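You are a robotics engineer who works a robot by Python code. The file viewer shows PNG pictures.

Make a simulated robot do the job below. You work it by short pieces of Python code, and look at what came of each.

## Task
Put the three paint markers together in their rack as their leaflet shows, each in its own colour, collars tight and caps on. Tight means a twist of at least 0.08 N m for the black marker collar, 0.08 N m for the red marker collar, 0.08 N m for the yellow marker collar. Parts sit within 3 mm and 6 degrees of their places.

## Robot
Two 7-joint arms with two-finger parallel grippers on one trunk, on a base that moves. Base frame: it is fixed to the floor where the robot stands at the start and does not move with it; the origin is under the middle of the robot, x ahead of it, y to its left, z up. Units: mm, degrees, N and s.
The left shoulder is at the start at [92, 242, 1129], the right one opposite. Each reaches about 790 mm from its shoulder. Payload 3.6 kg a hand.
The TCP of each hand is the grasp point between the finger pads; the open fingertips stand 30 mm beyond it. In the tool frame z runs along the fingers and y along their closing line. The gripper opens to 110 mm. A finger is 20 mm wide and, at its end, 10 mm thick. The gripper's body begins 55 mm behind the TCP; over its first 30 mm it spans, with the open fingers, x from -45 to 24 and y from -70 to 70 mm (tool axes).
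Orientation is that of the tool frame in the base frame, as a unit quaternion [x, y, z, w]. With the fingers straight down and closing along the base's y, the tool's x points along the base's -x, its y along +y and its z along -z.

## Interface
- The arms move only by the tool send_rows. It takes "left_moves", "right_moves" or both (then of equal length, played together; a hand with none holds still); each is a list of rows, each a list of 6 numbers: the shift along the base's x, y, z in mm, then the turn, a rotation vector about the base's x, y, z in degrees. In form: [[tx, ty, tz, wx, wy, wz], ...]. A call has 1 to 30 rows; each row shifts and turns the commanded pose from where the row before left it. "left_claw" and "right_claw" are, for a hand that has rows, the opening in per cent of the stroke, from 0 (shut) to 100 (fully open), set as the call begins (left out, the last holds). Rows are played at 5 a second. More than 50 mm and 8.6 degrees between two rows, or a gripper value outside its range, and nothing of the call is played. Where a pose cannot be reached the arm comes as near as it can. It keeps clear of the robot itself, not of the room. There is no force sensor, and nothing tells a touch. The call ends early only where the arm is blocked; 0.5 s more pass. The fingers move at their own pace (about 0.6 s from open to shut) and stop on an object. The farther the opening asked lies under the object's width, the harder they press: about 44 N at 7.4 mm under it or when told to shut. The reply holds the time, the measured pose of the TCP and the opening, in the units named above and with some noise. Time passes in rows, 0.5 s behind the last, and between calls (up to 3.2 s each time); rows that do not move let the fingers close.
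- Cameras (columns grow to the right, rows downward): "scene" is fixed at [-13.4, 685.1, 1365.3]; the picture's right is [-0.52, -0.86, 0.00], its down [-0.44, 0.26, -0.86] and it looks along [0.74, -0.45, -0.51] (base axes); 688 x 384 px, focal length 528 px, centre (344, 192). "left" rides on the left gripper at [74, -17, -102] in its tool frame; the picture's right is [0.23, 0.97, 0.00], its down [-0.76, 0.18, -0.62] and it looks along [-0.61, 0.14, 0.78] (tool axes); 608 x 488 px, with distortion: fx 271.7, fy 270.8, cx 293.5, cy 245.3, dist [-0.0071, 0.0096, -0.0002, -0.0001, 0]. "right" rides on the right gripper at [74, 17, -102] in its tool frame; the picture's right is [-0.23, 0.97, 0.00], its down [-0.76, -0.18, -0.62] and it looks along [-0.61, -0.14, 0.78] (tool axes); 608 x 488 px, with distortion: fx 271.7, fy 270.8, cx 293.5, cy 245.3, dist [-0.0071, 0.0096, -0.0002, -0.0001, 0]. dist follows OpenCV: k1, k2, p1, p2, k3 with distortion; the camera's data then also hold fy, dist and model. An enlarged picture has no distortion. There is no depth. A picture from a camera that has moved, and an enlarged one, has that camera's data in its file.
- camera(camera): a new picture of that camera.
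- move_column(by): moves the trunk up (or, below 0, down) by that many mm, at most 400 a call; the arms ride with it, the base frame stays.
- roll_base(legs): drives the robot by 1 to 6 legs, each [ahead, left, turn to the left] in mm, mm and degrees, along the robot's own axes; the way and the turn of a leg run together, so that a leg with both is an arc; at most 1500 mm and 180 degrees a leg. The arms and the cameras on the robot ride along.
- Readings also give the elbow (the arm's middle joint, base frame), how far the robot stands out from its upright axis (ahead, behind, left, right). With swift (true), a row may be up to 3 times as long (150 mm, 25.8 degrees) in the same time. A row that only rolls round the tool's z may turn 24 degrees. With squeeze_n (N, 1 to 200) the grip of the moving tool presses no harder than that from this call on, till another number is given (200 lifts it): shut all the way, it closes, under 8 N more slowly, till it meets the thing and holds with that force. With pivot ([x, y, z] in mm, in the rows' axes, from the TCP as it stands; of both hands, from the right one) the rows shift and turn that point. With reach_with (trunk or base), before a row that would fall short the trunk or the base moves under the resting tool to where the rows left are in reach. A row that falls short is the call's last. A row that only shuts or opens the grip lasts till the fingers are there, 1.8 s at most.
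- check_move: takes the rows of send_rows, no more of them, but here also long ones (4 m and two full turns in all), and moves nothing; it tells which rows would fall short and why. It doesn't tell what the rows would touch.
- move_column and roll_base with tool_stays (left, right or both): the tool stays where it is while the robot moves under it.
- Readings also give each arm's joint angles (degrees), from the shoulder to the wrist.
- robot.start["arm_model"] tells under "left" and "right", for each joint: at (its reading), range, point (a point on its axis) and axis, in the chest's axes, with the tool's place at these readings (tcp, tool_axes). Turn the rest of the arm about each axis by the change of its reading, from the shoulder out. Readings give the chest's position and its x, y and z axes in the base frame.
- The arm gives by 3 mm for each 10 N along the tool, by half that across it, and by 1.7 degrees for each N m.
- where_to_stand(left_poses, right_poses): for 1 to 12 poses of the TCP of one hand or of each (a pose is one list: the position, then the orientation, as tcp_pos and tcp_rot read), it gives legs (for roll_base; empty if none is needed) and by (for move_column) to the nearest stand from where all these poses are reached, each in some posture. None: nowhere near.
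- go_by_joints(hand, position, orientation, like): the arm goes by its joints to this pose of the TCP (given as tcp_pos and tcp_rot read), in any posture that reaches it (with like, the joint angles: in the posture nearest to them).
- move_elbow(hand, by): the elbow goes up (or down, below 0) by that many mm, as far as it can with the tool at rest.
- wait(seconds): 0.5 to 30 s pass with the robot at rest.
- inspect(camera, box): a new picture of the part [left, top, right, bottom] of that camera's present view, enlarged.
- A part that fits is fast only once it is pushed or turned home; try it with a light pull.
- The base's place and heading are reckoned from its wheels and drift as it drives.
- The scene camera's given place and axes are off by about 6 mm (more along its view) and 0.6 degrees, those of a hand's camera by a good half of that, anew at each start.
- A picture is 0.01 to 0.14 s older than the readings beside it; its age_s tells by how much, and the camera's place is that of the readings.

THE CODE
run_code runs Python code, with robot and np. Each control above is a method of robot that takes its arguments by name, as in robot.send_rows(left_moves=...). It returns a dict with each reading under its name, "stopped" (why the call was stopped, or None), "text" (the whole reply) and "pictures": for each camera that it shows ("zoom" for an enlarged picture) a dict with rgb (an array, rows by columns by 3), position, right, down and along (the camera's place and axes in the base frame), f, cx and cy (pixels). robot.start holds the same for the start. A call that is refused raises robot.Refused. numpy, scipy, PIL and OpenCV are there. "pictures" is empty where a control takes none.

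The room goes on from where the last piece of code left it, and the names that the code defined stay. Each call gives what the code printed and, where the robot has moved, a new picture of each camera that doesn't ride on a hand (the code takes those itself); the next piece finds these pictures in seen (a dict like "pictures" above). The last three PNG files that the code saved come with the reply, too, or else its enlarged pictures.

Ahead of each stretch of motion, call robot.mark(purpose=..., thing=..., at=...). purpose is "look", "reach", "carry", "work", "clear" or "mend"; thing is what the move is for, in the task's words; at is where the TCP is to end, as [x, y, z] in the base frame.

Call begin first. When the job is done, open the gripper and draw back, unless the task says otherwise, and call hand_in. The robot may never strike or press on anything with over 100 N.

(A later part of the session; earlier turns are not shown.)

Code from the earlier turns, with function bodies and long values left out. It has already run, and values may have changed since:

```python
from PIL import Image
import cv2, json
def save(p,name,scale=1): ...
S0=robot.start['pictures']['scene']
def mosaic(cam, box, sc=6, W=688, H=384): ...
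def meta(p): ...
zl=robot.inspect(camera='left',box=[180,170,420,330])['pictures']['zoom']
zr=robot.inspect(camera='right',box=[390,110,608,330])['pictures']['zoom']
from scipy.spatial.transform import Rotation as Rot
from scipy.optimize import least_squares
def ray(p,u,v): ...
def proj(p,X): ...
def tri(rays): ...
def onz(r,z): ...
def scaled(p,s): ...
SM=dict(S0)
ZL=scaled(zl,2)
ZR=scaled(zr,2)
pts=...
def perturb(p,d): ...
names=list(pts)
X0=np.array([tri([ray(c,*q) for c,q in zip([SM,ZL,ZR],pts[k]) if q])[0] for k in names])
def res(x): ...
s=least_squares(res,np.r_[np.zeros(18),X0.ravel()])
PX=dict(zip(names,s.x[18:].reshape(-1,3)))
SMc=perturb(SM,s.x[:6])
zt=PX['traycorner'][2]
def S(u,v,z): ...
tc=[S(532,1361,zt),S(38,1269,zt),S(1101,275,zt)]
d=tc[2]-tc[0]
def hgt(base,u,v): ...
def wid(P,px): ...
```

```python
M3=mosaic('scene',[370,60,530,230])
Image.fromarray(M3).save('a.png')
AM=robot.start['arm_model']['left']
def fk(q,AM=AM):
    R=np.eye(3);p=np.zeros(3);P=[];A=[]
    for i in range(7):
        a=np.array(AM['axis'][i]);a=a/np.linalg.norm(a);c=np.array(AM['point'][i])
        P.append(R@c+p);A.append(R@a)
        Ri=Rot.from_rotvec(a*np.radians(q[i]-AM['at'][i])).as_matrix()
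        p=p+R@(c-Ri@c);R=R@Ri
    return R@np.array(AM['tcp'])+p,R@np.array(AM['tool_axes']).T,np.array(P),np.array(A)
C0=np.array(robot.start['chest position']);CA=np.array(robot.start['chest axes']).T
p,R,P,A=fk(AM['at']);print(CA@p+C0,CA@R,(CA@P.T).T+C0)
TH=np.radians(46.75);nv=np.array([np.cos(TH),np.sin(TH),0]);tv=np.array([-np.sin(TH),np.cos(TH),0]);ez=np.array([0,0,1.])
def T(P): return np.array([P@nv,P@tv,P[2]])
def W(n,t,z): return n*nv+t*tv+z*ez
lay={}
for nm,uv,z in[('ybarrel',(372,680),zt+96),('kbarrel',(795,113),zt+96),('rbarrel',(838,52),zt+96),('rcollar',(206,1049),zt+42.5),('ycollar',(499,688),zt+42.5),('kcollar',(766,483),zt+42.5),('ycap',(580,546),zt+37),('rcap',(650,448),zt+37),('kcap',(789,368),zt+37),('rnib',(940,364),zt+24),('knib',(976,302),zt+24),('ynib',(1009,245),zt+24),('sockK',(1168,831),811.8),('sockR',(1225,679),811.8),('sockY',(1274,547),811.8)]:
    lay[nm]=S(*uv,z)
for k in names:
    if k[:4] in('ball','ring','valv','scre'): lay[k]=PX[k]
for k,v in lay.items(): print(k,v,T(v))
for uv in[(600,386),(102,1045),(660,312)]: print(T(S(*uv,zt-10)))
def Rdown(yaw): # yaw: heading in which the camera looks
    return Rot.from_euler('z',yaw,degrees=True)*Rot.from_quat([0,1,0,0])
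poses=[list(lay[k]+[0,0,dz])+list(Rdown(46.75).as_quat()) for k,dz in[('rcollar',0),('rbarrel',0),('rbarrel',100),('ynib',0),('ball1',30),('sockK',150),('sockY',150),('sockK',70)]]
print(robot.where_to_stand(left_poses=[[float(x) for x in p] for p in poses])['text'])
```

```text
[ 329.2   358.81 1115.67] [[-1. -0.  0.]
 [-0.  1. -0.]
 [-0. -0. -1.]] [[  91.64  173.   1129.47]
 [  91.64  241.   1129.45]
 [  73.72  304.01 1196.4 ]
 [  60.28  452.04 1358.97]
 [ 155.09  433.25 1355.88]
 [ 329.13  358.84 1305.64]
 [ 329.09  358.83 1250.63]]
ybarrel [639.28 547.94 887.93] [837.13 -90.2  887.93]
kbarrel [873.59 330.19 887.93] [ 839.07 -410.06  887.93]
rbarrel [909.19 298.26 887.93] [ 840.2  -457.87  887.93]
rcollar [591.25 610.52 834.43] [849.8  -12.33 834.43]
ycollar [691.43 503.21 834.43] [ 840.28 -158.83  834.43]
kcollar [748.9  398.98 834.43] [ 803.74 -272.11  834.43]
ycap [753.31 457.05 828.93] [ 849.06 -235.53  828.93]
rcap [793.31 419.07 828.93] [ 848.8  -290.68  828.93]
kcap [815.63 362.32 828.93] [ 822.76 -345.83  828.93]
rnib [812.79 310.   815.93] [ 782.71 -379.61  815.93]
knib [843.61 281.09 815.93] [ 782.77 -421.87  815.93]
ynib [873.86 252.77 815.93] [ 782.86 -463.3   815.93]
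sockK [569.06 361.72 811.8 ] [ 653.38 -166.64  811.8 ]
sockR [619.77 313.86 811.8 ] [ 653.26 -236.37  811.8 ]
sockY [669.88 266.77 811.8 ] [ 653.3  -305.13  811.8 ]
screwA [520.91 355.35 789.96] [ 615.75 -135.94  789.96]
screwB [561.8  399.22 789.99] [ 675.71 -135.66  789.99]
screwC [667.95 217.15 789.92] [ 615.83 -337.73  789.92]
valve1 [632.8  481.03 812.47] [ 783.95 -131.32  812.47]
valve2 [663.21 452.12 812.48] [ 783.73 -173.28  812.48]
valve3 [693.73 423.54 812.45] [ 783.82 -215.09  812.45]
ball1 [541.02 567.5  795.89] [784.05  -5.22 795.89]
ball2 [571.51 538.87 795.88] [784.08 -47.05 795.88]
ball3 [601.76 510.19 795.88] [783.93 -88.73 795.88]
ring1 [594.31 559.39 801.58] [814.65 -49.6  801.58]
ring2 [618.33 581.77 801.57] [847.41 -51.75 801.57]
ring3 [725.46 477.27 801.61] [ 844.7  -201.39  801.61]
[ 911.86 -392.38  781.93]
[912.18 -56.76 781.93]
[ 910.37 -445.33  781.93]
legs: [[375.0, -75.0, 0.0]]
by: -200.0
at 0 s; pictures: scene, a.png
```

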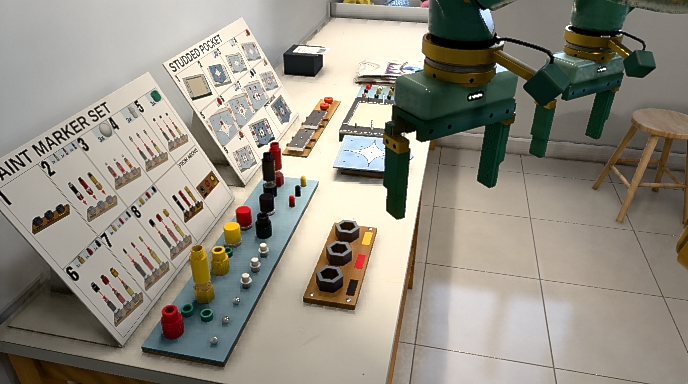

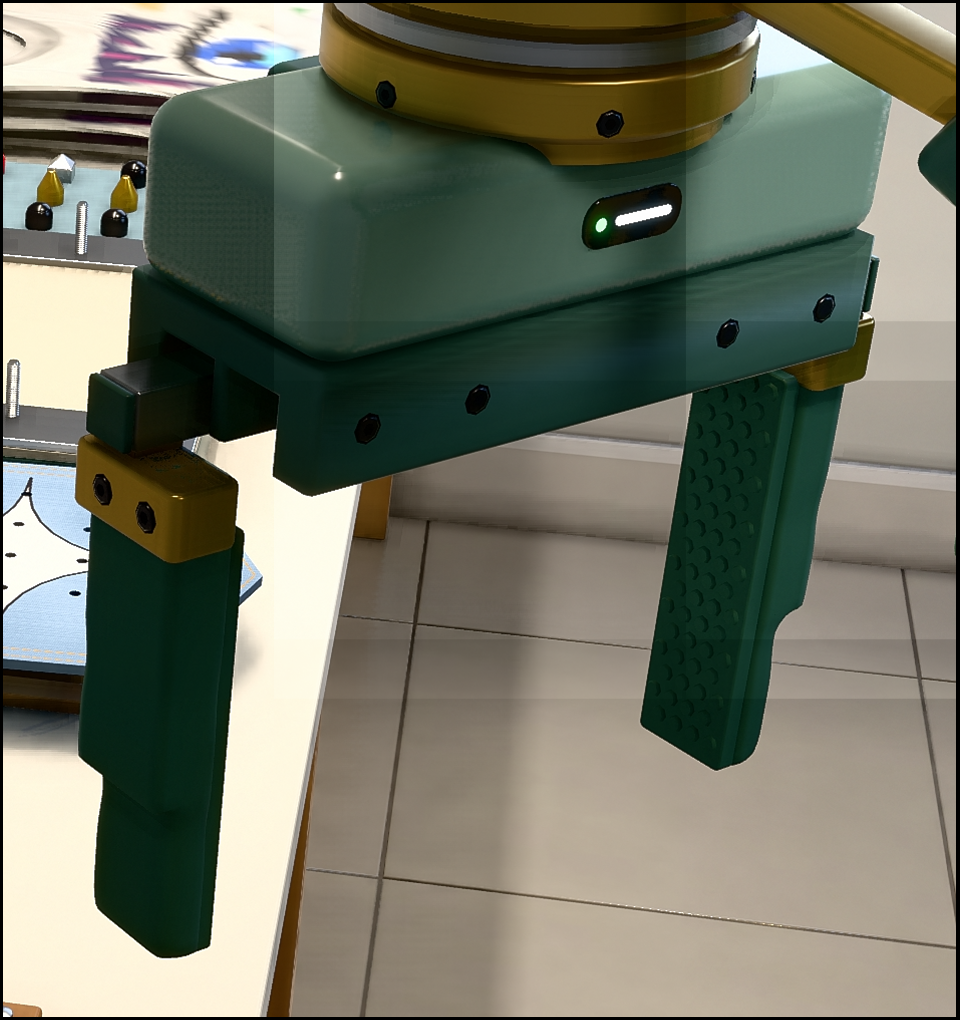

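```python
RNG=np.array(AM['range'])
AX=np.array(AM['axis']);AX=AX/np.linalg.norm(AX,axis=1)[:,None];PT=np.array(AM['point']);AT=np.array(AM['at'])
KK=[np.array([[0,-a[2],a[1]],[a[2],0,-a[0]],[-a[1],a[0],0]]) for a in AX]
TCP0=np.array(AM['tcp']);TA=Rot.from_matrix(np.array(AM['tool_axes']).T).as_matrix()
def fk(q):
    R=np.eye(3);p=np.zeros(3);P=np.zeros((7,3));A=np.zeros((7,3))
    for i in range(7):
        P[i]=R@PT[i]+p;A[i]=R@AX[i]
        th=np.radians(q[i]-AT[i]);Ri=np.eye(3)+np.sin(th)*KK[i]+(1-np.cos(th))*KK[i]@KK[i]
        p=p+R@(PT[i]-Ri@PT[i]);R=R@Ri
    return R@TCP0+p,R@TA,P,A
def ik(pc,Rc,q0,it=60,qref=None,g=0.3):
    q=np.array(q0,float)
    for k in range(it):
        p,R,P,A=fk(q)
        e=np.r_[(pc-p)/300,Rot.from_matrix(Rc@R.T).as_rotvec()]
        J=np.vstack([np.cross(A,p-P).T/300,A.T])
        Ji=J.T@np.linalg.inv(J@J.T+1e-4*np.eye(6))
        dq=Ji@e
        if k<it-8:
            mid=RNG.mean(1);h=(RNG[:,1]-RNG[:,0])/2
            z=-((q-mid)/h)**5 if qref is None else np.radians(qref-q)
            z[6]=0
            dq+=g*(np.eye(7)-Ji@J)@z
        m=np.abs(dq).max()
        if m>.3:dq*=.3/m
        q=q+np.degrees(dq);q[6]=(q[6]+180)%360-180
        q[:6]=np.clip(q[:6],RNG[:6,0],RNG[:6,1])
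    p,R,P,A=fk(q)
    return q,np.linalg.norm(pc-p)+np.degrees(Rot.from_matrix(Rc@R.T).magnitude()),P
tg=[('rcollar',0),('ball1',30),('ycap',10),('rbarrel',0),('rbarrel',120),('ynib',10),('sockK',70),('sockK',200),('sockY',70),('sockY',200)]
def evalstand(n0,t0,hd,q0,verbose=True):
    Rb=Rot.from_euler('z',hd,degrees=True).as_matrix();b=W(n0,t0,0)
    Cc=b+Rb@(C0-[2,-1.3,0]);Cr=Rb@CA
    print('stand',n0,t0,hd,'xy',b[:2],'shoulder',T(Cc+Cr@PT[1]))
    for k,dz in tg:
        q,e,P=ik(Cr.T@(lay[k]+[0,0,dz]-Cc),Cr.T@Rdown(46.75).as_matrix(),q0)
        print('  ',k,dz,np.round(q),round(e,1),'elbow',np.round(T(Cc+Cr@P[3])))
evalstand(160,-335,0,[110,40,-80,80,-90,100,-100])
evalstand(160,-335,0,AT)
evalstand(180,-420,20,[110,40,-80,80,-90,100,-100])
evalstand(180,-420,20,[110,40,-80,80,90,-100,80])
```

```text
stand 160 -335 0 xy [ 353.63 -113.  ] shoulder [ 397.91 -234.27 1129.45]
   rcollar 0 [ 54. 105. -82.  74. -83.  67. 171.] 0.0 elbow [ 601.    1. 1171.]
   ball1 30 [ 53. 114. -90.  91. -80.  54. 179.] 0.0 elbow [ 567.   18. 1206.]
   ycap 10 [  70.   89.  -76.   91. -116.   86. -156.] 0.0 elbow [ 648.  -46. 1116.]
   rbarrel 0 [ 102.   58. -100.   80. -117.   96. -140.] 0.0 elbow [ 710. -204. 1125.]
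   rbarrel 120 [ 119.   57. -105.   79. -117.  113. -149.] 0.0 elbow [ 705. -202. 1182.]
   ynib 10 [  93.   59.  -99.   91. -121.   88. -126.] 0.0 elbow [ 707. -196. 1098.]
   sockK 70 [  53.  125.  -77.  138. -109.   60. -132.] 0.0 elbow [ 529.   23. 1251.]
   sockK 200 [  74.  132.  -60.  137. -102.   99. -155.] 0.0 elbow [ 468.   54. 1231.]
   sockY 70 [  63.   95.  -67.  138. -127.   93. -116.] 0.0 elbow [ 630.  -24. 1139.]
   sockY 200 [  78.   95.  -51.  137. -120.  123. -132.] 0.0 elbow [ 627.  -22. 1148.]
stand 160 -335 0 xy [ 353.63 -113.  ] shoulder [ 397.91 -234.27 1129.45]
   rcollar 0 [ 72. 105. -93.  74. 128. -73.  31.] 0.0 elbow [ 592.   11. 1154.]
   ball1 30 [ 70. 115. -98.  91. 122. -63.  34.] 0.0 elbow [ 549.   35. 1180.]
   ycap 10 [-21.  97.   7.  91. 118. -76.  70.] 0.0 elbow [ 656.  -57. 1150.]
   rbarrel 0 [-55. 131.  40.  80. 134. -75.  86.] 0.0 elbow [ 704. -232. 1197.]
   rbarrel 120 [-44. 128.  48.  79. 142. -97.  94.] 0.0 elbow [ 693. -210. 1231.]
   ynib 10 [-57. 133.  34.  91. 124. -60.  93.] 0.0 elbow [ 705. -245. 1190.]
   sockK 70 [ 50. 126. -75. 138. 103. -58.  80.] 0.0 elbow [ 531.   18. 1258.]
   sockK 200 [ 73. 133. -60. 137. 139. -98.  85.] 0.0 elbow [ 467.   52. 1236.]
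   sockY 70 [  7. 109. -19. 138. 105. -71. 113.] 0.0 elbow [ 640.  -55. 1218.]
   sockY 200 [ 30. 116. -15. 137. 138. -90. 110.] 0.0 elbow [ 593.  -29. 1263.]
stand 180 -420 20 xy [ 429.25 -156.67] shoulder [ 369.11 -243.98 1129.45]
   rcollar 0 [  78.   81.  -83.   62. -111.   88.  162.] 0.0 elbow [ 571.   -6. 1102.]
   ball1 30 [  60.   94.  -73.   82. -106.   78.  172.] 0.0 elbow [ 520.   30. 1130.]
   ycap 10 [  92.   66.  -95.   82. -119.   90. -163.] 0.0 elbow [ 626.  -66. 1102.]
   rbarrel 0 [ 104.   36. -104.   72. -113.   94. -146.] 0.0 elbow [ 682. -222. 1132.]
   rbarrel 120 [ 118.   35. -105.   71. -110.  108. -154.] 0.0 elbow [ 674. -221. 1197.]
   ynib 10 [  97.   39. -104.   85. -117.   87. -131.] 0.0 elbow [ 679. -207. 1102.]
   sockK 70 [  55.  105.  -63.  132. -118.   82. -146.] 0.0 elbow [ 484.   43. 1177.]
   sockK 200 [  53.  113.  -37.  131. -104.  100. -159.] 0.0 elbow [ 454.   42. 1226.]
   sockY 70 [  91.   76.  -92.  132. -130.  100. -127.] 0.0 elbow [ 592.  -25. 1111.]
   sockY 200 [ 117.   76.  -91.  132. -119.  121. -138.] 0.0 elbow [ 592.  -26. 1157.]
stand 180 -420 20 xy [ 429.25 -156.67] shoulder [ 369.11 -243.98 1129.45]
   rcollar 0 [ 62.  80. -62.  62. 117. -92.  35.] 0.0 elbow [ 568.   -5. 1089.]
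   ball1 30 [ 62.  94. -75.  82. 118. -78.  36.] 0.0 elbow [ 520.   31. 1130.]
   ycap 10 [  75.   65.  -71.   82.  111. -100.   73.] 0.0 elbow [ 619.  -65. 1068.]
   rbarrel 0 [  90.   36.  -79.   72.  116. -110.   97.] 0.0 elbow [ 677. -218. 1080.]
   rbarrel 120 [ 107.   36.  -87.   71.  134. -121.  103.] 0.0 elbow [ 680. -220. 1159.]
   ynib 10 [  82.   39.  -80.   85.  107. -103.  104.] 0.0 elbow [ 668. -199. 1046.]
   sockK 70 [ 64. 104. -70. 132. 109. -85.  82.] 0.0 elbow [ 481.   46. 1166.]
   sockK 200 [ 51. 114. -36. 131. 138. -99.  82.] 0.0 elbow [ 453.   40. 1231.]
   sockY 70 [  82.   76.  -81.  132.  112. -104.  115.] 0.0 elbow [ 590.  -24. 1099.]
   sockY 200 [ 117.   76.  -92.  132.  143. -121.  125.] 0.0 elbow [ 592.  -26. 1157.]
at 0 s; pictures: none, as the robot has not moved
```

```python
for i in range(5):
    r=robot.camera(camera='left')
    p=r['pictures']['left']
    print({k:r[k] for k in r if k in('time','left_tcp_pos','left_tcp_rot')},p['position'],p['right'].tolist(),p['along'].tolist(),p['age_s'])
print(r['text'])
print(robot.start['left_tcp_pos'],robot.start['left_tcp_rot'])
import inspect as _i
print([m for m in dir(robot) if not m.startswith('_')])
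```

```text
{} [ 256.2  342.8 1216.1] [-0.2282, 0.9737, -0.0003] [0.6067, 0.1419, -0.7822] 0.047
{} [ 256.2  342.8 1216.1] [-0.2282, 0.9737, -0.0003] [0.6067, 0.1419, -0.7822] 0.047
{} [ 256.2  342.8 1216.1] [-0.2282, 0.9737, -0.0003] [0.6067, 0.1419, -0.7822] 0.047
{} [ 256.2  342.8 1216.1] [-0.2282, 0.9737, -0.0003] [0.6067, 0.1419, -0.7822] 0.047
{} [ 256.2  342.8 1216.1] [-0.2282, 0.9737, -0.0003] [0.6067, 0.1419, -0.7822] 0.047
taken
[328.8, 360.1, 1114.4] [0.0, 1.0, 0.0, 0.0]
['Refused', 'start']
at 0 s; pictures: none, as the robot has not moved
```

```python
LOG=[]
robot.mark(purpose='reach',thing='yellow marker barrel',at=[600,300,1114])
r=robot.roll_base(legs=[[392,-236,22]])
print(r['text']);LOG.append(r);cur=r
print(r['pictures'].keys())
r=robot.camera(camera='left');L=r['pictures']['left'];print(meta(L));save(L,'a.png',2)
```

```text
time: 5.1
left_tcp_pos: [599.4, 296.5, 1114.8]
left_tcp_rot: [-0.192, 0.981, -0.001, 0.0]
left_finger_gap: 110.0
left_joint angles: [26.5, 137.7, -2.9, 127.4, 163.2, -89.6, 49.5]
left_elbow: [312.4, 279.7, 1359.4]
right_tcp_pos: [785.4, 46.7, 1069.0]
right_tcp_rot: [-0.193, 0.981, 0.0, -0.001]
right_finger_gap: 110.1
right_joint angles: [127.8, 2.9, -93.9, 93.1, -96.7, 104.4, -124.4]
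right_elbow: [860.3, -233.2, 1265.5]
trunk travel left (down, up): [-246.0, 517.0]
robot x, y, heading: [429.1, -164.8, 22.0]
stands out: [467.0, 314.0, 529.0, 301.0]
chest position: [497.2, -133.2, 1134.5]
chest axes: [[0.9072, 0.3695, -0.2011], [-0.3773, 0.9261, -0.0007], [0.186, 0.0765, 0.9796]]
dict_keys([])
{'position': array([ 536.6,  252.1, 1215.5]), 'right': array([-0.58,  0.82, -0.  ]), 'down': array([0.64, 0.45, 0.62]), 'along': array([ 0.51,  0.36, -0.78]), 'f': np.float64(271.7), 'cx': np.float64(293.5), 'cy': np.float64(245.3), 'fy': np.float64(270.8), 'dist': array([-0.01,  0.01, -0.  , -0.  ,  0.  ]), 'model': None, 'age_s': np.float64(0.044), 'rgb': None}
at 5 s; pictures: scene, a.png
```

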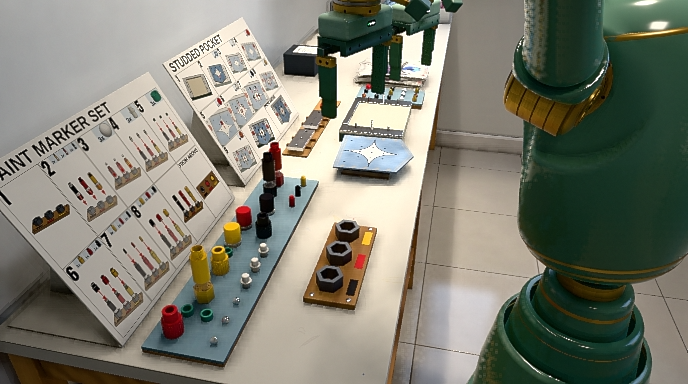

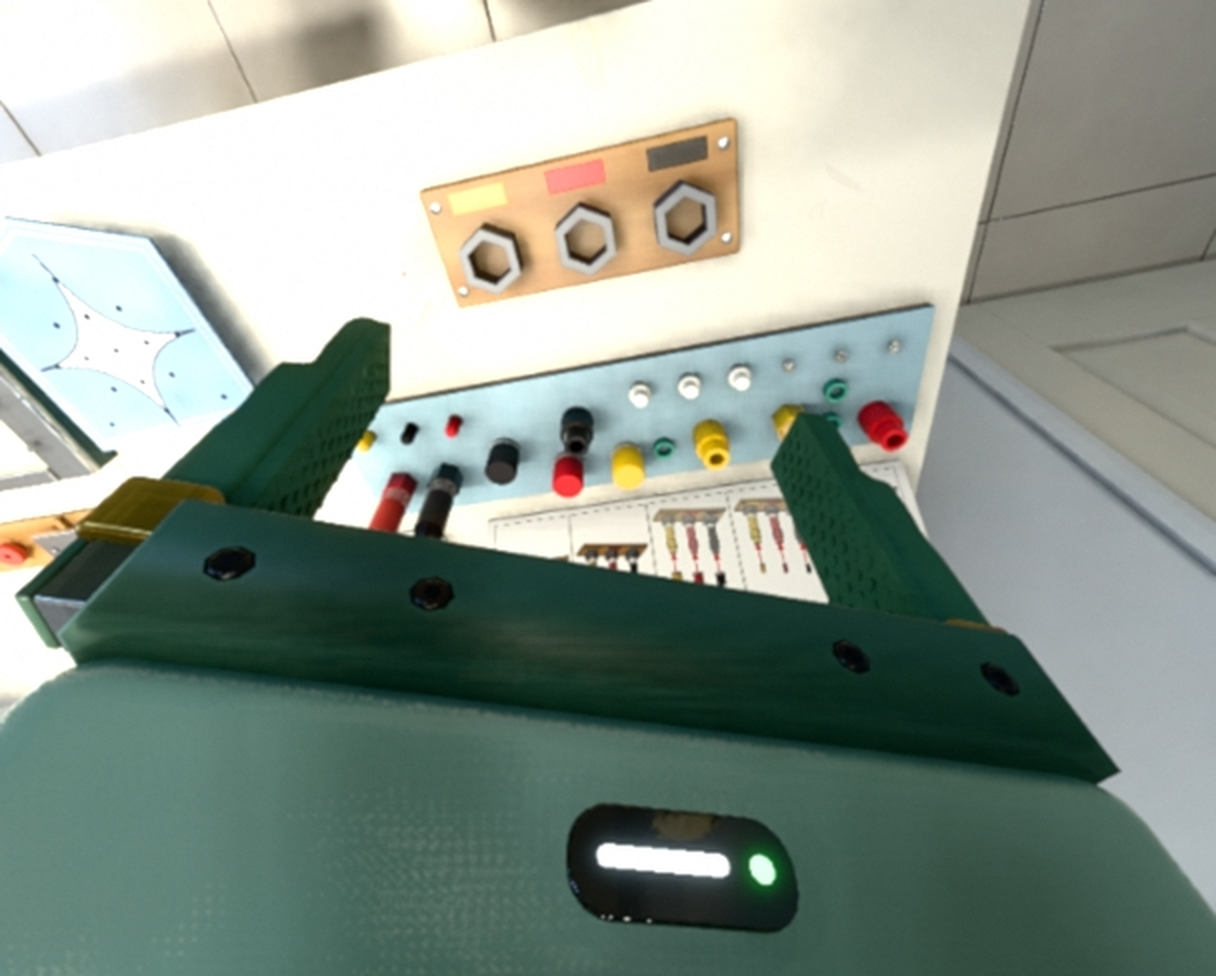

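```python
CAMI={'scene':(527.5,344.,192.,688,384),'left':(271.7,293.5,245.3,608,488),'right':(271.7,293.5,245.3,608,488)}
def snap(cam,box,sc=6):
    f0,cx0,cy0,Wd,Ht=CAMI[cam]
    x0,y0,x1,y1=[int(round(v)) for v in box]
    x0=max(x0,0);y0=max(y0,0);x1=min(x1,Wd);y1=min(y1,Ht)
    out=np.zeros((int((y1-y0)*sc),int((x1-x0)*sc),3),np.float32); wt=np.zeros(out.shape[:2],np.float32)
    tw,th=Wd/sc,Ht/sc
    def starts(a,b,w,lim):
        if b-a<=w*0.96: return [min(max((a+b-w)/2,0),lim-w)]
        n=int(np.ceil((b-a+4-w)/(w*0.85)))+1
        return np.linspace(max(a-2,0),min(b+2,lim)-w,max(n,2))
    F=f0*sc;CX=(cx0-x0)*sc;CY=(cy0-y0)*sc
    for xa in starts(x0,x1,tw,Wd):
        for ya in starts(y0,y1,th,Ht):
            b=[int(round(xa)),int(round(ya)),int(round(xa))+int(tw),int(round(ya))+int(th)]
            z=robot.inspect(camera=cam,box=b)['pictures']['zoom']
            k=F/z['f']
            M=np.array([[k,0,CX-z['cx']*k+.5*k-.5],[0,k,CY-z['cy']*k+.5*k-.5]])
            im=cv2.warpAffine(z['rgb'].astype(np.float32),M,(out.shape[1],out.shape[0]),flags=cv2.INTER_CUBIC,borderMode=cv2.BORDER_REPLICATE)
            h,w=z['rgb'].shape[:2]
            mm=np.minimum.outer(np.minimum(np.arange(h),np.arange(h)[::-1]),np.minimum(np.arange(w),np.arange(w)[::-1])).astype(np.float32)
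            m=cv2.warpAffine(np.clip(mm,0.01,25),M,(out.shape[1],out.shape[0]))
            out+=im*m[...,None]; wt+=m
    q={k:np.array(z[k],float) for k in('position','right','down','along')}
    q.update(f=F,cx=CX,cy=CY,cam=cam,rgb=np.clip(out/np.maximum(wt,1e-6)[...,None],0,255).astype(np.uint8))
    if cam!='scene': q.update(tcp=np.array(cur[cam+'_tcp_pos']),rot=np.array(cur[cam+'_tcp_rot']),gap=cur[cam+'_finger_gap'])
    return q
V={}
V['v0']=snap('left',[160,45,480,290],6)
save(V['v0'],'a.png')
V['s0']=snap('scene',[135,135,390,375],6)
```

```text
at 5 s; pictures: a.png
```

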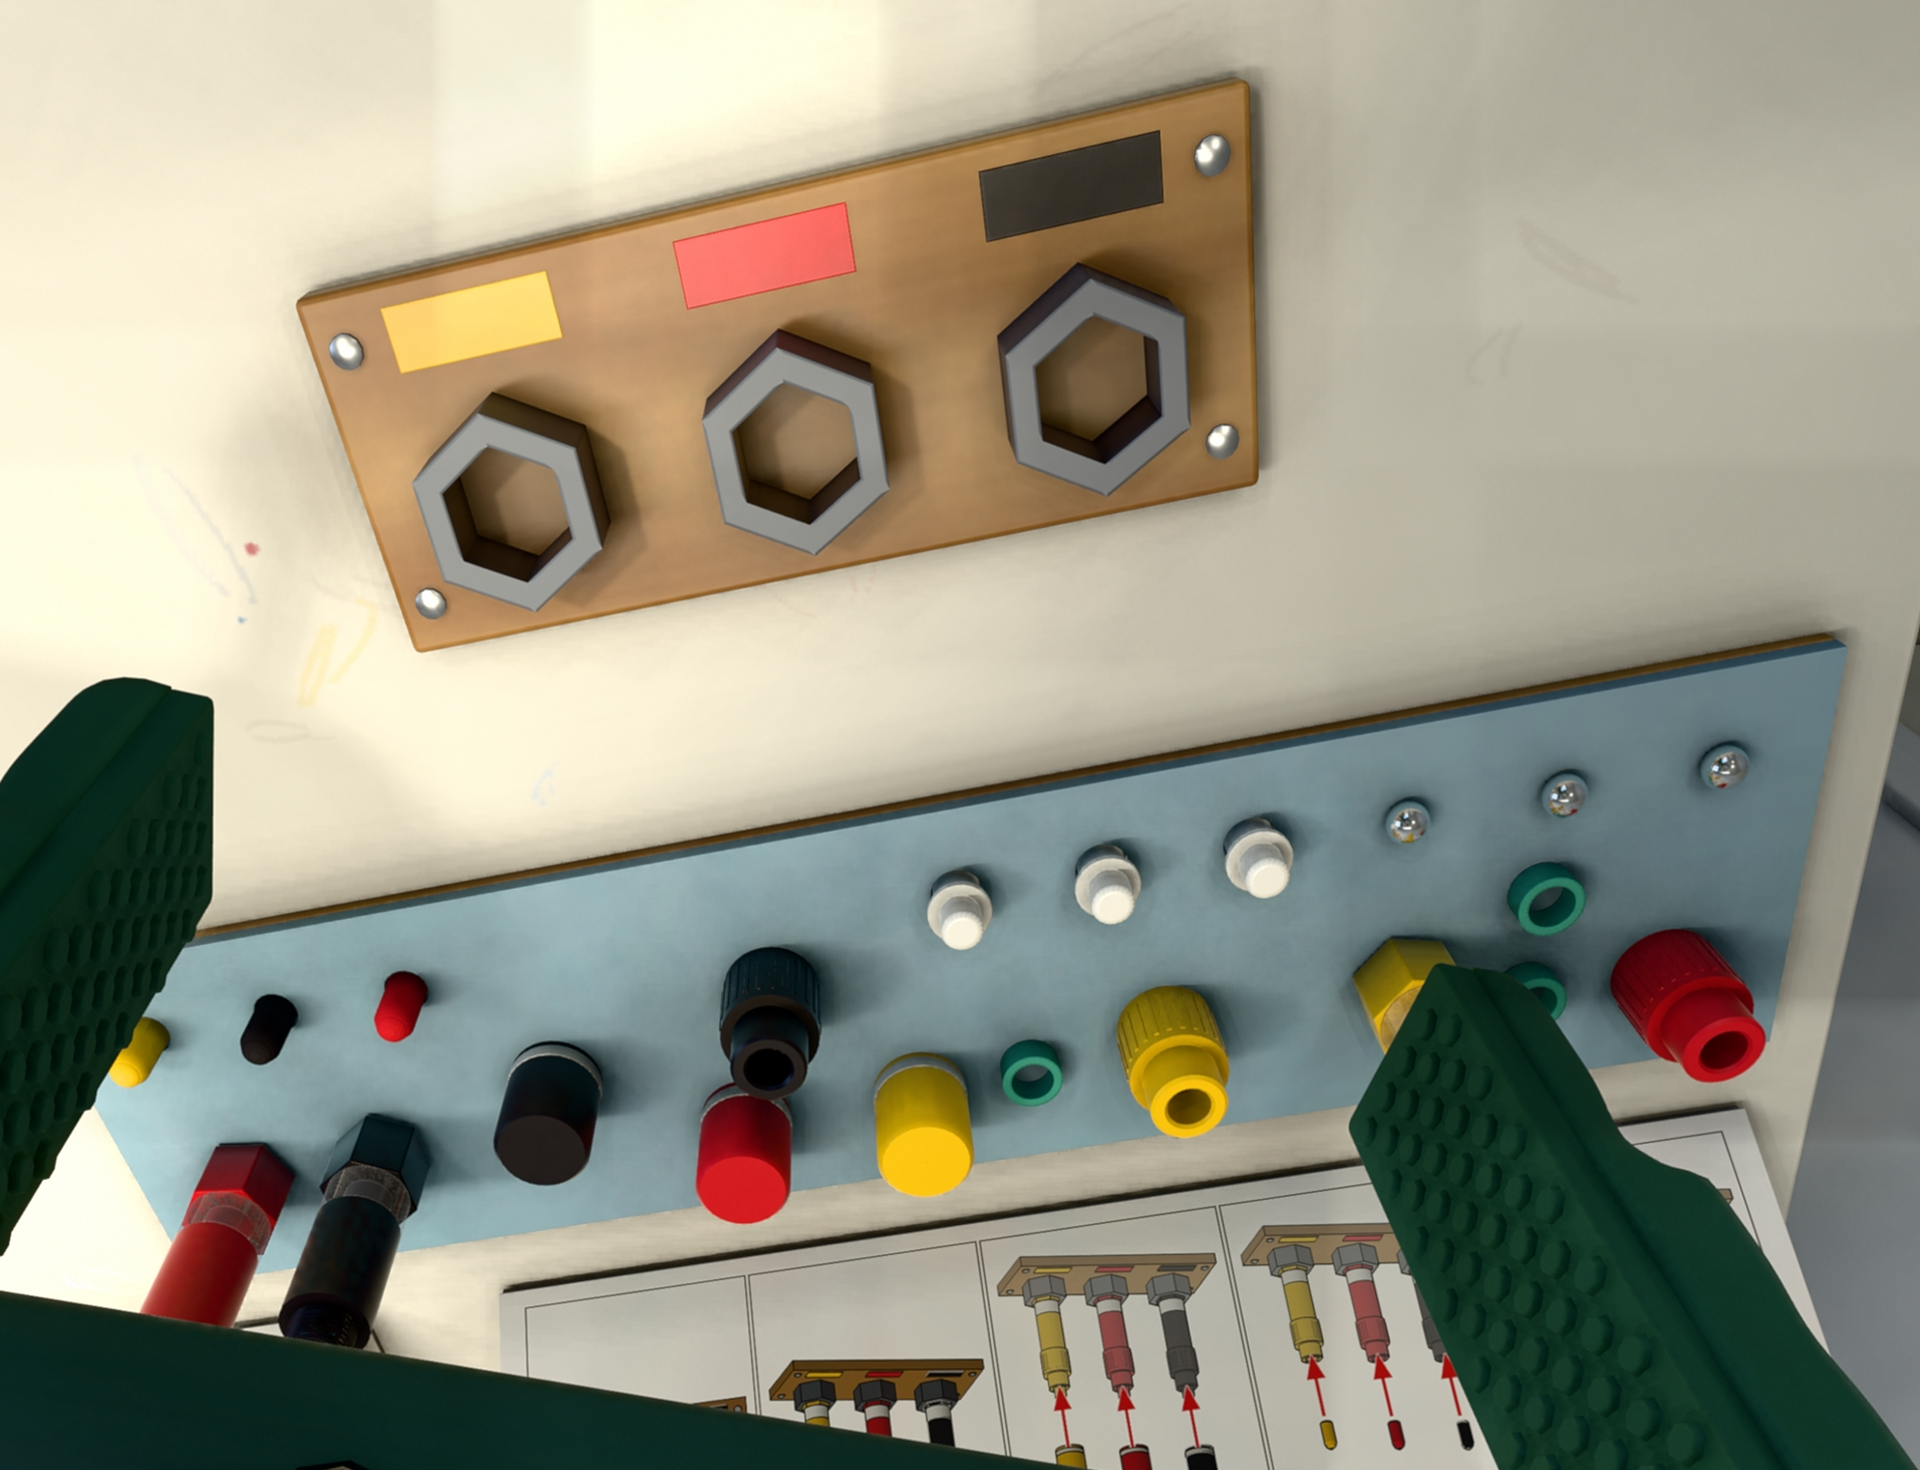

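```python
# ---- generic edge fitting in the table frame (n,t,z); origin: middle socket, plate top
from scipy.ndimage import map_coordinates, gaussian_filter
def camT(v,org,th):  # camera of view v in table frame -> (pos, R[right,down,along] columns)
    Rz=Rot.from_euler('z',-th,degrees=True).as_matrix()
    R=np.stack([v['right'],v['down'],v['along']],1);R=Rot.from_matrix(R).as_matrix()
    return Rz@(v['position']-org),Rz@R
def pj(v,X,pose=None):
    c,R=pose if pose is not None else v['pose']
    d=(np.asarray(X,float)-c)@R
    return np.stack([v['cx']+v['f']*d[...,0]/d[...,2],v['cy']+v['f']*d[...,1]/d[...,2]],-1)
def rayT(v,u,w,pose=None):
    c,R=pose if pose is not None else v['pose']
    d=R@np.array([(u-v['cx'])/v['f'],(w-v['cy'])/v['f'],1]);return c,d/np.linalg.norm(d)
def mv(pose,d): return pose[0]+d[:3],Rot.from_rotvec(np.radians(d[3:6])).as_matrix()@pose[1]
ORG=np.array([619.8,313.9,789.5]);THD=46.75
for k in V: V[k]['pose']=camT(V[k],ORG,THD);V[k]['pose0']=V[k]['pose']
def hexv(n,t,z,af,rot=0):
    a=np.radians(np.arange(6)*60+rot);r=af/np.sqrt(3)
    return np.stack([n+r*np.cos(a),t+r*np.sin(a),np.full(6,z)],1)
G=dict(sp=70.,ao=40.,ai=28.,h=22.,l1=-42.,l2=-27.,ll=19.,tn=103.,tt=258.,tz=2.,tw=124.,tt2=-257.,trot=0.)
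def lab(G,t): return np.array([[G['l1'],t-G['ll'],0],[G['l1'],t+G['ll'],0],[G['l2'],t+G['ll'],0],[G['l2'],t-G['ll'],0]])
clk={'v0':dict(lK=[(979,172),(1160,130),(1163,202),(987,241)],lR=[(673,242),(846,203),(856,271),(688,308)],lY=[(381,309),(546,271),(562,337),(402,373)],
  oK=[(1107,495),(1190,429),(1184,315),(1092,279),(1006,352),(1018,460)],iK=[(1104,463),(1162,416),(1158,340),(1094,315),(1035,363),(1042,438)],
  oR=[(815,554),(889,488),(871,381),(782,347),(703,419),(726,522)],oY=[(536,611),(602,548),(573,446),(479,411),(413,482),(446,579)],tc=[(1845,647)]),
 's0':dict(lK=[(1341,871),(1314,967),(1263,961),(1296,866)],lR=[(1386,719),(1362,804),(1315,798),(1342,714)],lY=[(1426,586),(1405,661),(1359,656),(1383,582)],
  oK=[(1085,825),(1107,876),(1193,886),(1251,840),(1220,790),(1143,781)],tc=[(532,1361)],tc2=[(38,1269)],tc3=[(1101,275)])}
def gpts(G):
    return dict(lK=lab(G,G['sp']),lR=lab(G,0),lY=lab(G,-G['sp']),oK=hexv(0,G['sp'],G['h'],G['ao']),oR=hexv(0,0,G['h'],G['ao']),oY=hexv(0,-G['sp'],G['h'],G['ao']),iK=hexv(0,G['sp'],G['h'],G['ai']),
      tc=np.array([[G['tn'],G['tt'],G['tz']]]),tc2=np.array([[G['tn']+G['tw'],G['tt'],G['tz']]]),tc3=np.array([[G['tn'],G['tt2'],G['tz']]]))
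fr=['ao','ai','h','l1','l2','ll','tn','tt','tz','tw','tt2']
def res(x):
    g=dict(G);g.update(zip(fr,x[12:]));P=gpts(g);r=[]
    for i,k in enumerate(clk):
        ps=mv(V[k]['pose0'],x[6*i:6*i+6])
        for e,uv in clk[k].items(): r+=list((pj(V[k],P[e],ps)-uv).ravel())
    return np.array(r)
s=least_squares(res,np.r_[np.zeros(12),[G[k] for k in fr]])
G.update(zip(fr,s.x[12:]));print(np.sqrt(np.mean(s.fun**2)),s.x[:12].reshape(2,6),{k:round(float(v),2) for k,v in G.items()})
for i,k in enumerate(clk): V[k]['pose']=mv(V[k]['pose0'],s.x[6*i:6*i+6])
tp={'valve1':[(663,843),(1266,877)],'valve2':[(719,747),(1113,904)],'valve3':[(769,660),(962,930)],'ycap':[(580,546),(925,1161)],'rcap':[(650,448),(743,1190)],'kcap':[(789,368),(542,1150)],
'ball1':[(473,1234),(1725,766)],'ball2':[(543,1110),(1565,794)],'ball3':[(608,997),(1408,821)],'rcollar':[(206,1049),(1724,1050)],'ycollar':[(499,688),(1189,1106)],'kcollar':[(766,483),(769,1068)],
'ring1':[(429,1066),(1549,904)],'ring3':[(558,690),(1032,1079)],'rnib':[(940,367),(394,1028)],'knib':[(976,305),(259,1051)]}
PT_={}
for k,(a,b) in tp.items():
    X,e=tri([rayT(V['s0'],*a),rayT(V['v0'],*b)]);PT_[k]=X;print(k,X,e)
```

```text
1.2675858107784619 [[ 9.89  0.95  1.99  0.14  0.82  0.31]
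 [ 1.18  1.8  -6.72 -0.07  0.11  0.13]] {'sp': 70.0, 'ao': 39.58, 'ai': 27.31, 'h': 21.95, 'l1': -44.69, 'l2': -31.04, 'll': 19.96, 'tn': 103.74, 'tt': 258.87, 'tz': 1.58, 'tw': 124.32, 'tt2': -258.07, 'trot': 0.0}
valve1 [129.99 104.32  23.  ] [0.27, 0.27]
valve2 [129.65  62.75  23.79] [0.22, 0.22]
valve3 [129.82  20.99  23.63] [0.34, 0.34]
ycap [194.85  -0.03  39.87] [0.52, 0.52]
rcap [194.6  -55.01  40.22] [0.38, 0.38]
kcap [ 168.42 -109.6    40.62] [0.27, 0.27]
ball1 [129.87 230.58   6.32] [0.46, 0.46]
ball2 [129.95 188.79   6.29] [0.54, 0.54]
ball3 [129.89 146.87   6.12] [0.55, 0.55]
rcollar [195.81 223.1   44.87] [0.34, 0.34]
ycollar [186.14  76.67  45.14] [0.45, 0.45]
kcollar [150.42 -37.8   44.63] [0.02, 0.02]
ring1 [160.97 185.31  11.25] [0.8, 0.8]
ring3 [190.05  35.12  13.41] [0.52, 0.52]
rnib [ 128.54 -143.84   25.94] [0.45, 0.45]
knib [ 128.03 -184.66   26.84] [0.55, 0.55]
at 5 s; pictures: none, as the robot has not moved
```

```python
def poly(Vs,n=8,closed=True,edges=None,m=0.15):
    Vs=np.asarray(Vs,float);N=len(Vs);s=np.linspace(m,1-m,n)[:,None];P=[];D=[]
    for i in (range(N if closed else N-1) if edges is None else edges):
        a,b=Vs[i],Vs[(i+1)%N];P.append(a+s*(b-a));D.append(np.tile((b-a)/np.linalg.norm(b-a),(n,1)))
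    return np.vstack(P),np.vstack(D)
def circ(c,r,cam=None,arc=None,n=36,ax=None):
    # arc: None, 'near','far' (relative to the camera)
    c=np.asarray(c,float)
    if ax is None: e1,e2=np.array([1.,0,0]),np.array([0,1.,0])
    else:
        ax=np.asarray(ax)/np.linalg.norm(ax);e1=np.array([1.,0,0])-ax[0]*ax;e1/=np.linalg.norm(e1);e2=np.cross(ax,e1)
    if arc is None: a=np.arange(n)*2*np.pi/n
    else:
        a0=np.arctan2((cam-c)@e2,(cam-c)@e1)
        if isinstance(arc,str): a=a0+(0 if arc=='near' else np.pi)+np.radians(np.linspace(-70,70,n//2))
        else: a=a0+np.radians(np.linspace(arc[0],arc[1],n//2))
    a=a[:,None]
    return c+r*(np.cos(a)*e1+np.sin(a)*e2),-np.sin(a)*e1+np.cos(a)*e2
def sil(c,r,z0,z1,cam,n=8,sides=(1,-1),ax=(0,0,1)):
    ax=np.asarray(ax,float)/np.linalg.norm(ax);c=np.asarray(c,float)
    d=cam-c;d=d-(d@ax)*ax;D=np.linalg.norm(d);d=d/D;e=np.cross(ax,d);ca=r/D;sa=np.sqrt(1-ca*ca)
    z=np.linspace(z0,z1,n)[:,None]
    P=np.vstack([c+r*(ca*d+s*sa*e)+z*ax for s in sides]);return P,np.tile(ax,(len(P),1))
def sph(c,r,cam,n=24):
    c=np.asarray(c,float);d=cam-c;D=np.linalg.norm(d);d/=D
    return circ(c+d*r*r/D,r*np.sqrt(1-(r/D)**2),ax=d,n=n)
def cat(*L): return np.vstack([l[0] for l in L]),np.vstack([l[1] for l in L])
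def gim(v):
    if 'g' not in v: v['g']=cv2.GaussianBlur(np.sqrt(v['rgb'].astype(np.float32)+4)*16,(0,0),1.0)
    return v['g']
def search(v,P,D,rng,pose=None,thr=1.5):
    uv=pj(v,P,pose);t=pj(v,P+0.05*D,pose)-uv;t/=np.linalg.norm(t,axis=1)[:,None]+1e-12;nr=np.stack([-t[:,1],t[:,0]],1)
    s=np.arange(-rng-1,rng+1.01,.5);g=gim(v);prof=0
    for o in(-2,0,2):
        Q=(uv+o*t)[:,None,:]+s[None,:,None]*nr[:,None,:]-.5
        prof=prof+cv2.remap(g,Q[...,0].astype(np.float32),Q[...,1].astype(np.float32),cv2.INTER_LINEAR,borderMode=cv2.BORDER_REPLICATE)/3
    gr=np.linalg.norm(prof[:,2:]-prof[:,:-2],axis=2);s=s[1:-1]
    pk=np.zeros_like(gr);pk[:,1:-1]=gr[:,1:-1]*((gr[:,1:-1]>=gr[:,2:])&(gr[:,1:-1]>=gr[:,:-2]))
    i=np.argmax(pk*np.exp(-.5*(s/rng)**2),1);I=np.arange(len(i));i=np.clip(i,1,len(s)-2)
    a,b,c=gr[I,i-1],gr[I,i],gr[I,i+1];off=s[i]+.5*np.clip(.5*(a-c)/np.minimum(a-2*b+c,-1e-6),-.5,.5)
    h,w=g.shape[:2];ok=(pk[I,i]>thr)&(uv[:,0]>6)&(uv[:,0]<w-6)&(uv[:,1]>6)&(uv[:,1]<h-6)
    if 'mask' in v:
        ok&=~v['mask'][np.clip(uv[:,1].astype(int),0,h-1),np.clip(uv[:,0].astype(int),0,w-1)]
    return uv+off[:,None]*nr,nr,ok
def efit(fun,x0,rngs=(8,5,3),prior=None,thr=1.5):
    # fun(x) -> list of (view,pose,P,D)
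    x=np.array(x0,float)
    for rg in rngs:
        ob=[search(v,P,D,rg,ps,thr) for v,ps,P,D in fun(x)]
        def res(x):
            r=[((pj(v,P,ps)-o)*n).sum(1)[k] for (v,ps,P,D),(o,n,k) in zip(fun(x),ob)]
            if prior: r.append(np.asarray(prior(x),float))
            return np.concatenate(r)
        s=least_squares(res,x,loss='cauchy',f_scale=max(.7,rg/4),x_scale='jac',max_nfev=25);x=s.x
    try: sd=np.sqrt(np.diag(np.linalg.inv(s.jac.T@s.jac)))
    except Exception: sd=np.zeros(len(x))
    return x,dict(med=round(float(np.median(np.abs(s.fun))),2),inl=int((np.abs(s.fun)<1.5).sum()),n=sum(len(o[2]) for o in ob),sd=sd)
def draw(v,Ps,name=None,box=None,col=(255,0,255),sc=1,pose=None):
    im=v['rgb'].copy()
    if box is not None:
        box=[int(max(0,b)) for b in box];im=im[box[1]:box[3],box[0]:box[2]]
    else: box=[0,0]
    if sc!=1: im=cv2.resize(im,None,fx=sc,fy=sc,interpolation=cv2.INTER_CUBIC)
    im=np.ascontiguousarray(im)
    for P in Ps:
        for u,w in (pj(v,np.atleast_2d(P),pose)-box[:2])*sc-.5: 
            if abs(u)<1e4 and abs(w)<1e4: cv2.circle(im,(int(round(u*8)),int(round(w*8))),10,col,-1,cv2.LINE_AA,3)
    if name: Image.fromarray(im).save(name)
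    return im
def rackel(G,inner=(1,0,-1),outer=(1,0,-1),labels=(1,0,-1)):
    L=[]
    for s_ in outer: L.append(poly(hexv(0,s_*G['sp'],G['h'],G['ao']),6))
    for s_ in inner: L.append(poly(hexv(0,s_*G['sp'],G['h'],G['ai']),5))
    for s_ in labels: L.append(poly(lab(G,s_*G['sp'])+[0,0,G['lz']],6))
    return cat(*L)
def trayel(G,edges=(0,1,3)):
    Vs=np.array([[G['tn'],G['tt2'],G['tz']],[G['tn'],G['tt'],G['tz']],[G['tn']+G['tw'],G['tt'],G['tz']],[G['tn']+G['tw'],G['tt2'],G['tz']]])
    Vs=Vs@Rot.from_euler('z',G['trot'],degrees=True).as_matrix().T
    return cat(*[poly(Vs,40 if e in(0,2) else 14,edges=[e],m=.04) for e in edges])
G['lz']=0.
# parts: n,t
PP={k:v[:2].copy() for k,v in PT_.items()}
PP['ring2']=np.array([193.5,184.]);PP['ynib']=np.array([129.,-227.])
G.update(ringR=9.6,ringr=6.4,ringh=10.,colR=11.,colr=6.3,colh=43.,colB=16.,colBh=26.,ballr=6.,ballz=4.7,flR=9.2,flz=11.,capR=14.8,caph=38.,nibr=6.)
def partel(k,p,G,cam):
    z=G['tz'];c=lambda h:np.array([p[0],p[1],z+h])
    if k[:4]=='ring': return cat(circ(c(G['ringh']),G['ringR'],cam,'far'),circ(c(G['ringh']),G['ringr']),sil(c(0),G['ringR'],2,8,cam,3))
    if k[1:]=='collar': return cat(circ(c(G['colh']),G['colr']),sil(c(0),G['colR'],29,41,cam,6))
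    if k[:4]=='ball': return sph(c(G['ballz']),G['ballr'],cam)
    if k[:5]=='valve': return cat(circ(c(G['flz']),G['flR'],cam,(50,120)),circ(c(G['flz']),G['flR'],cam,(-120,-50)))
    if k[1:]=='cap': return sil(c(0),G['capR'],10,34,cam,12)
    if k[1:]=='nib': return sil(c(0),G['nibr'],3,17,cam,8)
fr=['ao','ai','h','l1','l2','ll','tn','tt','tz','tw','tt2','trot']
vs=['v0','s0']
def fun(x):
    g=dict(G);g.update(zip(fr,x[6*len(vs):]));out=[]
    for i,k in enumerate(vs):
        ps=mv(V[k]['pose'],x[6*i:6*i+6]);out.append((V[k],ps)+cat(rackel(g),trayel(g,(0,1,2,3) if k=='s0' else (0,1,2))))
    return out
x,inf=efit(fun,np.r_[np.zeros(12),[G[k] for k in fr]],(5,3,2.5))
print(x[:12].reshape(2,6),inf);G.update(zip(fr,x[12:]));print({k:round(float(v),2) for k,v in G.items()})
for i,k in enumerate(vs): V[k]['pose']=mv(V[k]['pose'],x[6*i:6*i+6])
for k,nm in zip(vs,['a.png','b.png']):
    draw(V[k],[rackel(G)[0],trayel(G,(0,1,2,3))[0]]+[partel(p,PP[p],G,V[k]['pose'][0])[0] for p in PP],nm)
```

```text
[[-3.31  2.65 -1.19 -0.33 -0.45 -0.09]
 [ 4.34  1.12  4.83  0.12  0.58  0.07]] {'med': 0.2, 'inl': 679, 'n': 742, 'sd': array([0.92, 0.65, 0.3 , 0.08, 0.13, 0.03, 1.2 , 0.5 , 1.27, 0.05, 0.11, 0.03, 0.07, 0.06, 0.13, 0.07, 0.08, 0.06, 0.18, 0.31, 0.46, 0.23, 0.73,
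       0.03])}
{'sp': 70.0, 'ao': 39.81, 'ai': 27.4, 'h': 21.78, 'l1': -44.89, 'l2': -30.84, 'll': 20.09, 'tn': 104.44, 'tt': 259.92, 'tz': -0.14, 'tw': 124.74, 'tt2': -259.3, 'trot': -0.0, 'lz': 0.0, 'ringR': 9.6, 'ringr': 6.4, 'ringh': 10.0, 'colR': 11.0, 'colr': 6.3, 'colh': 43.0, 'colB': 16.0, 'colBh': 26.0, 'ballr': 6.0, 'ballz': 4.7, 'flR': 9.2, 'flz': 11.0, 'capR': 14.8, 'caph': 38.0, 'nibr': 6.0}
at 5 s; pictures: a.png, b.png
```

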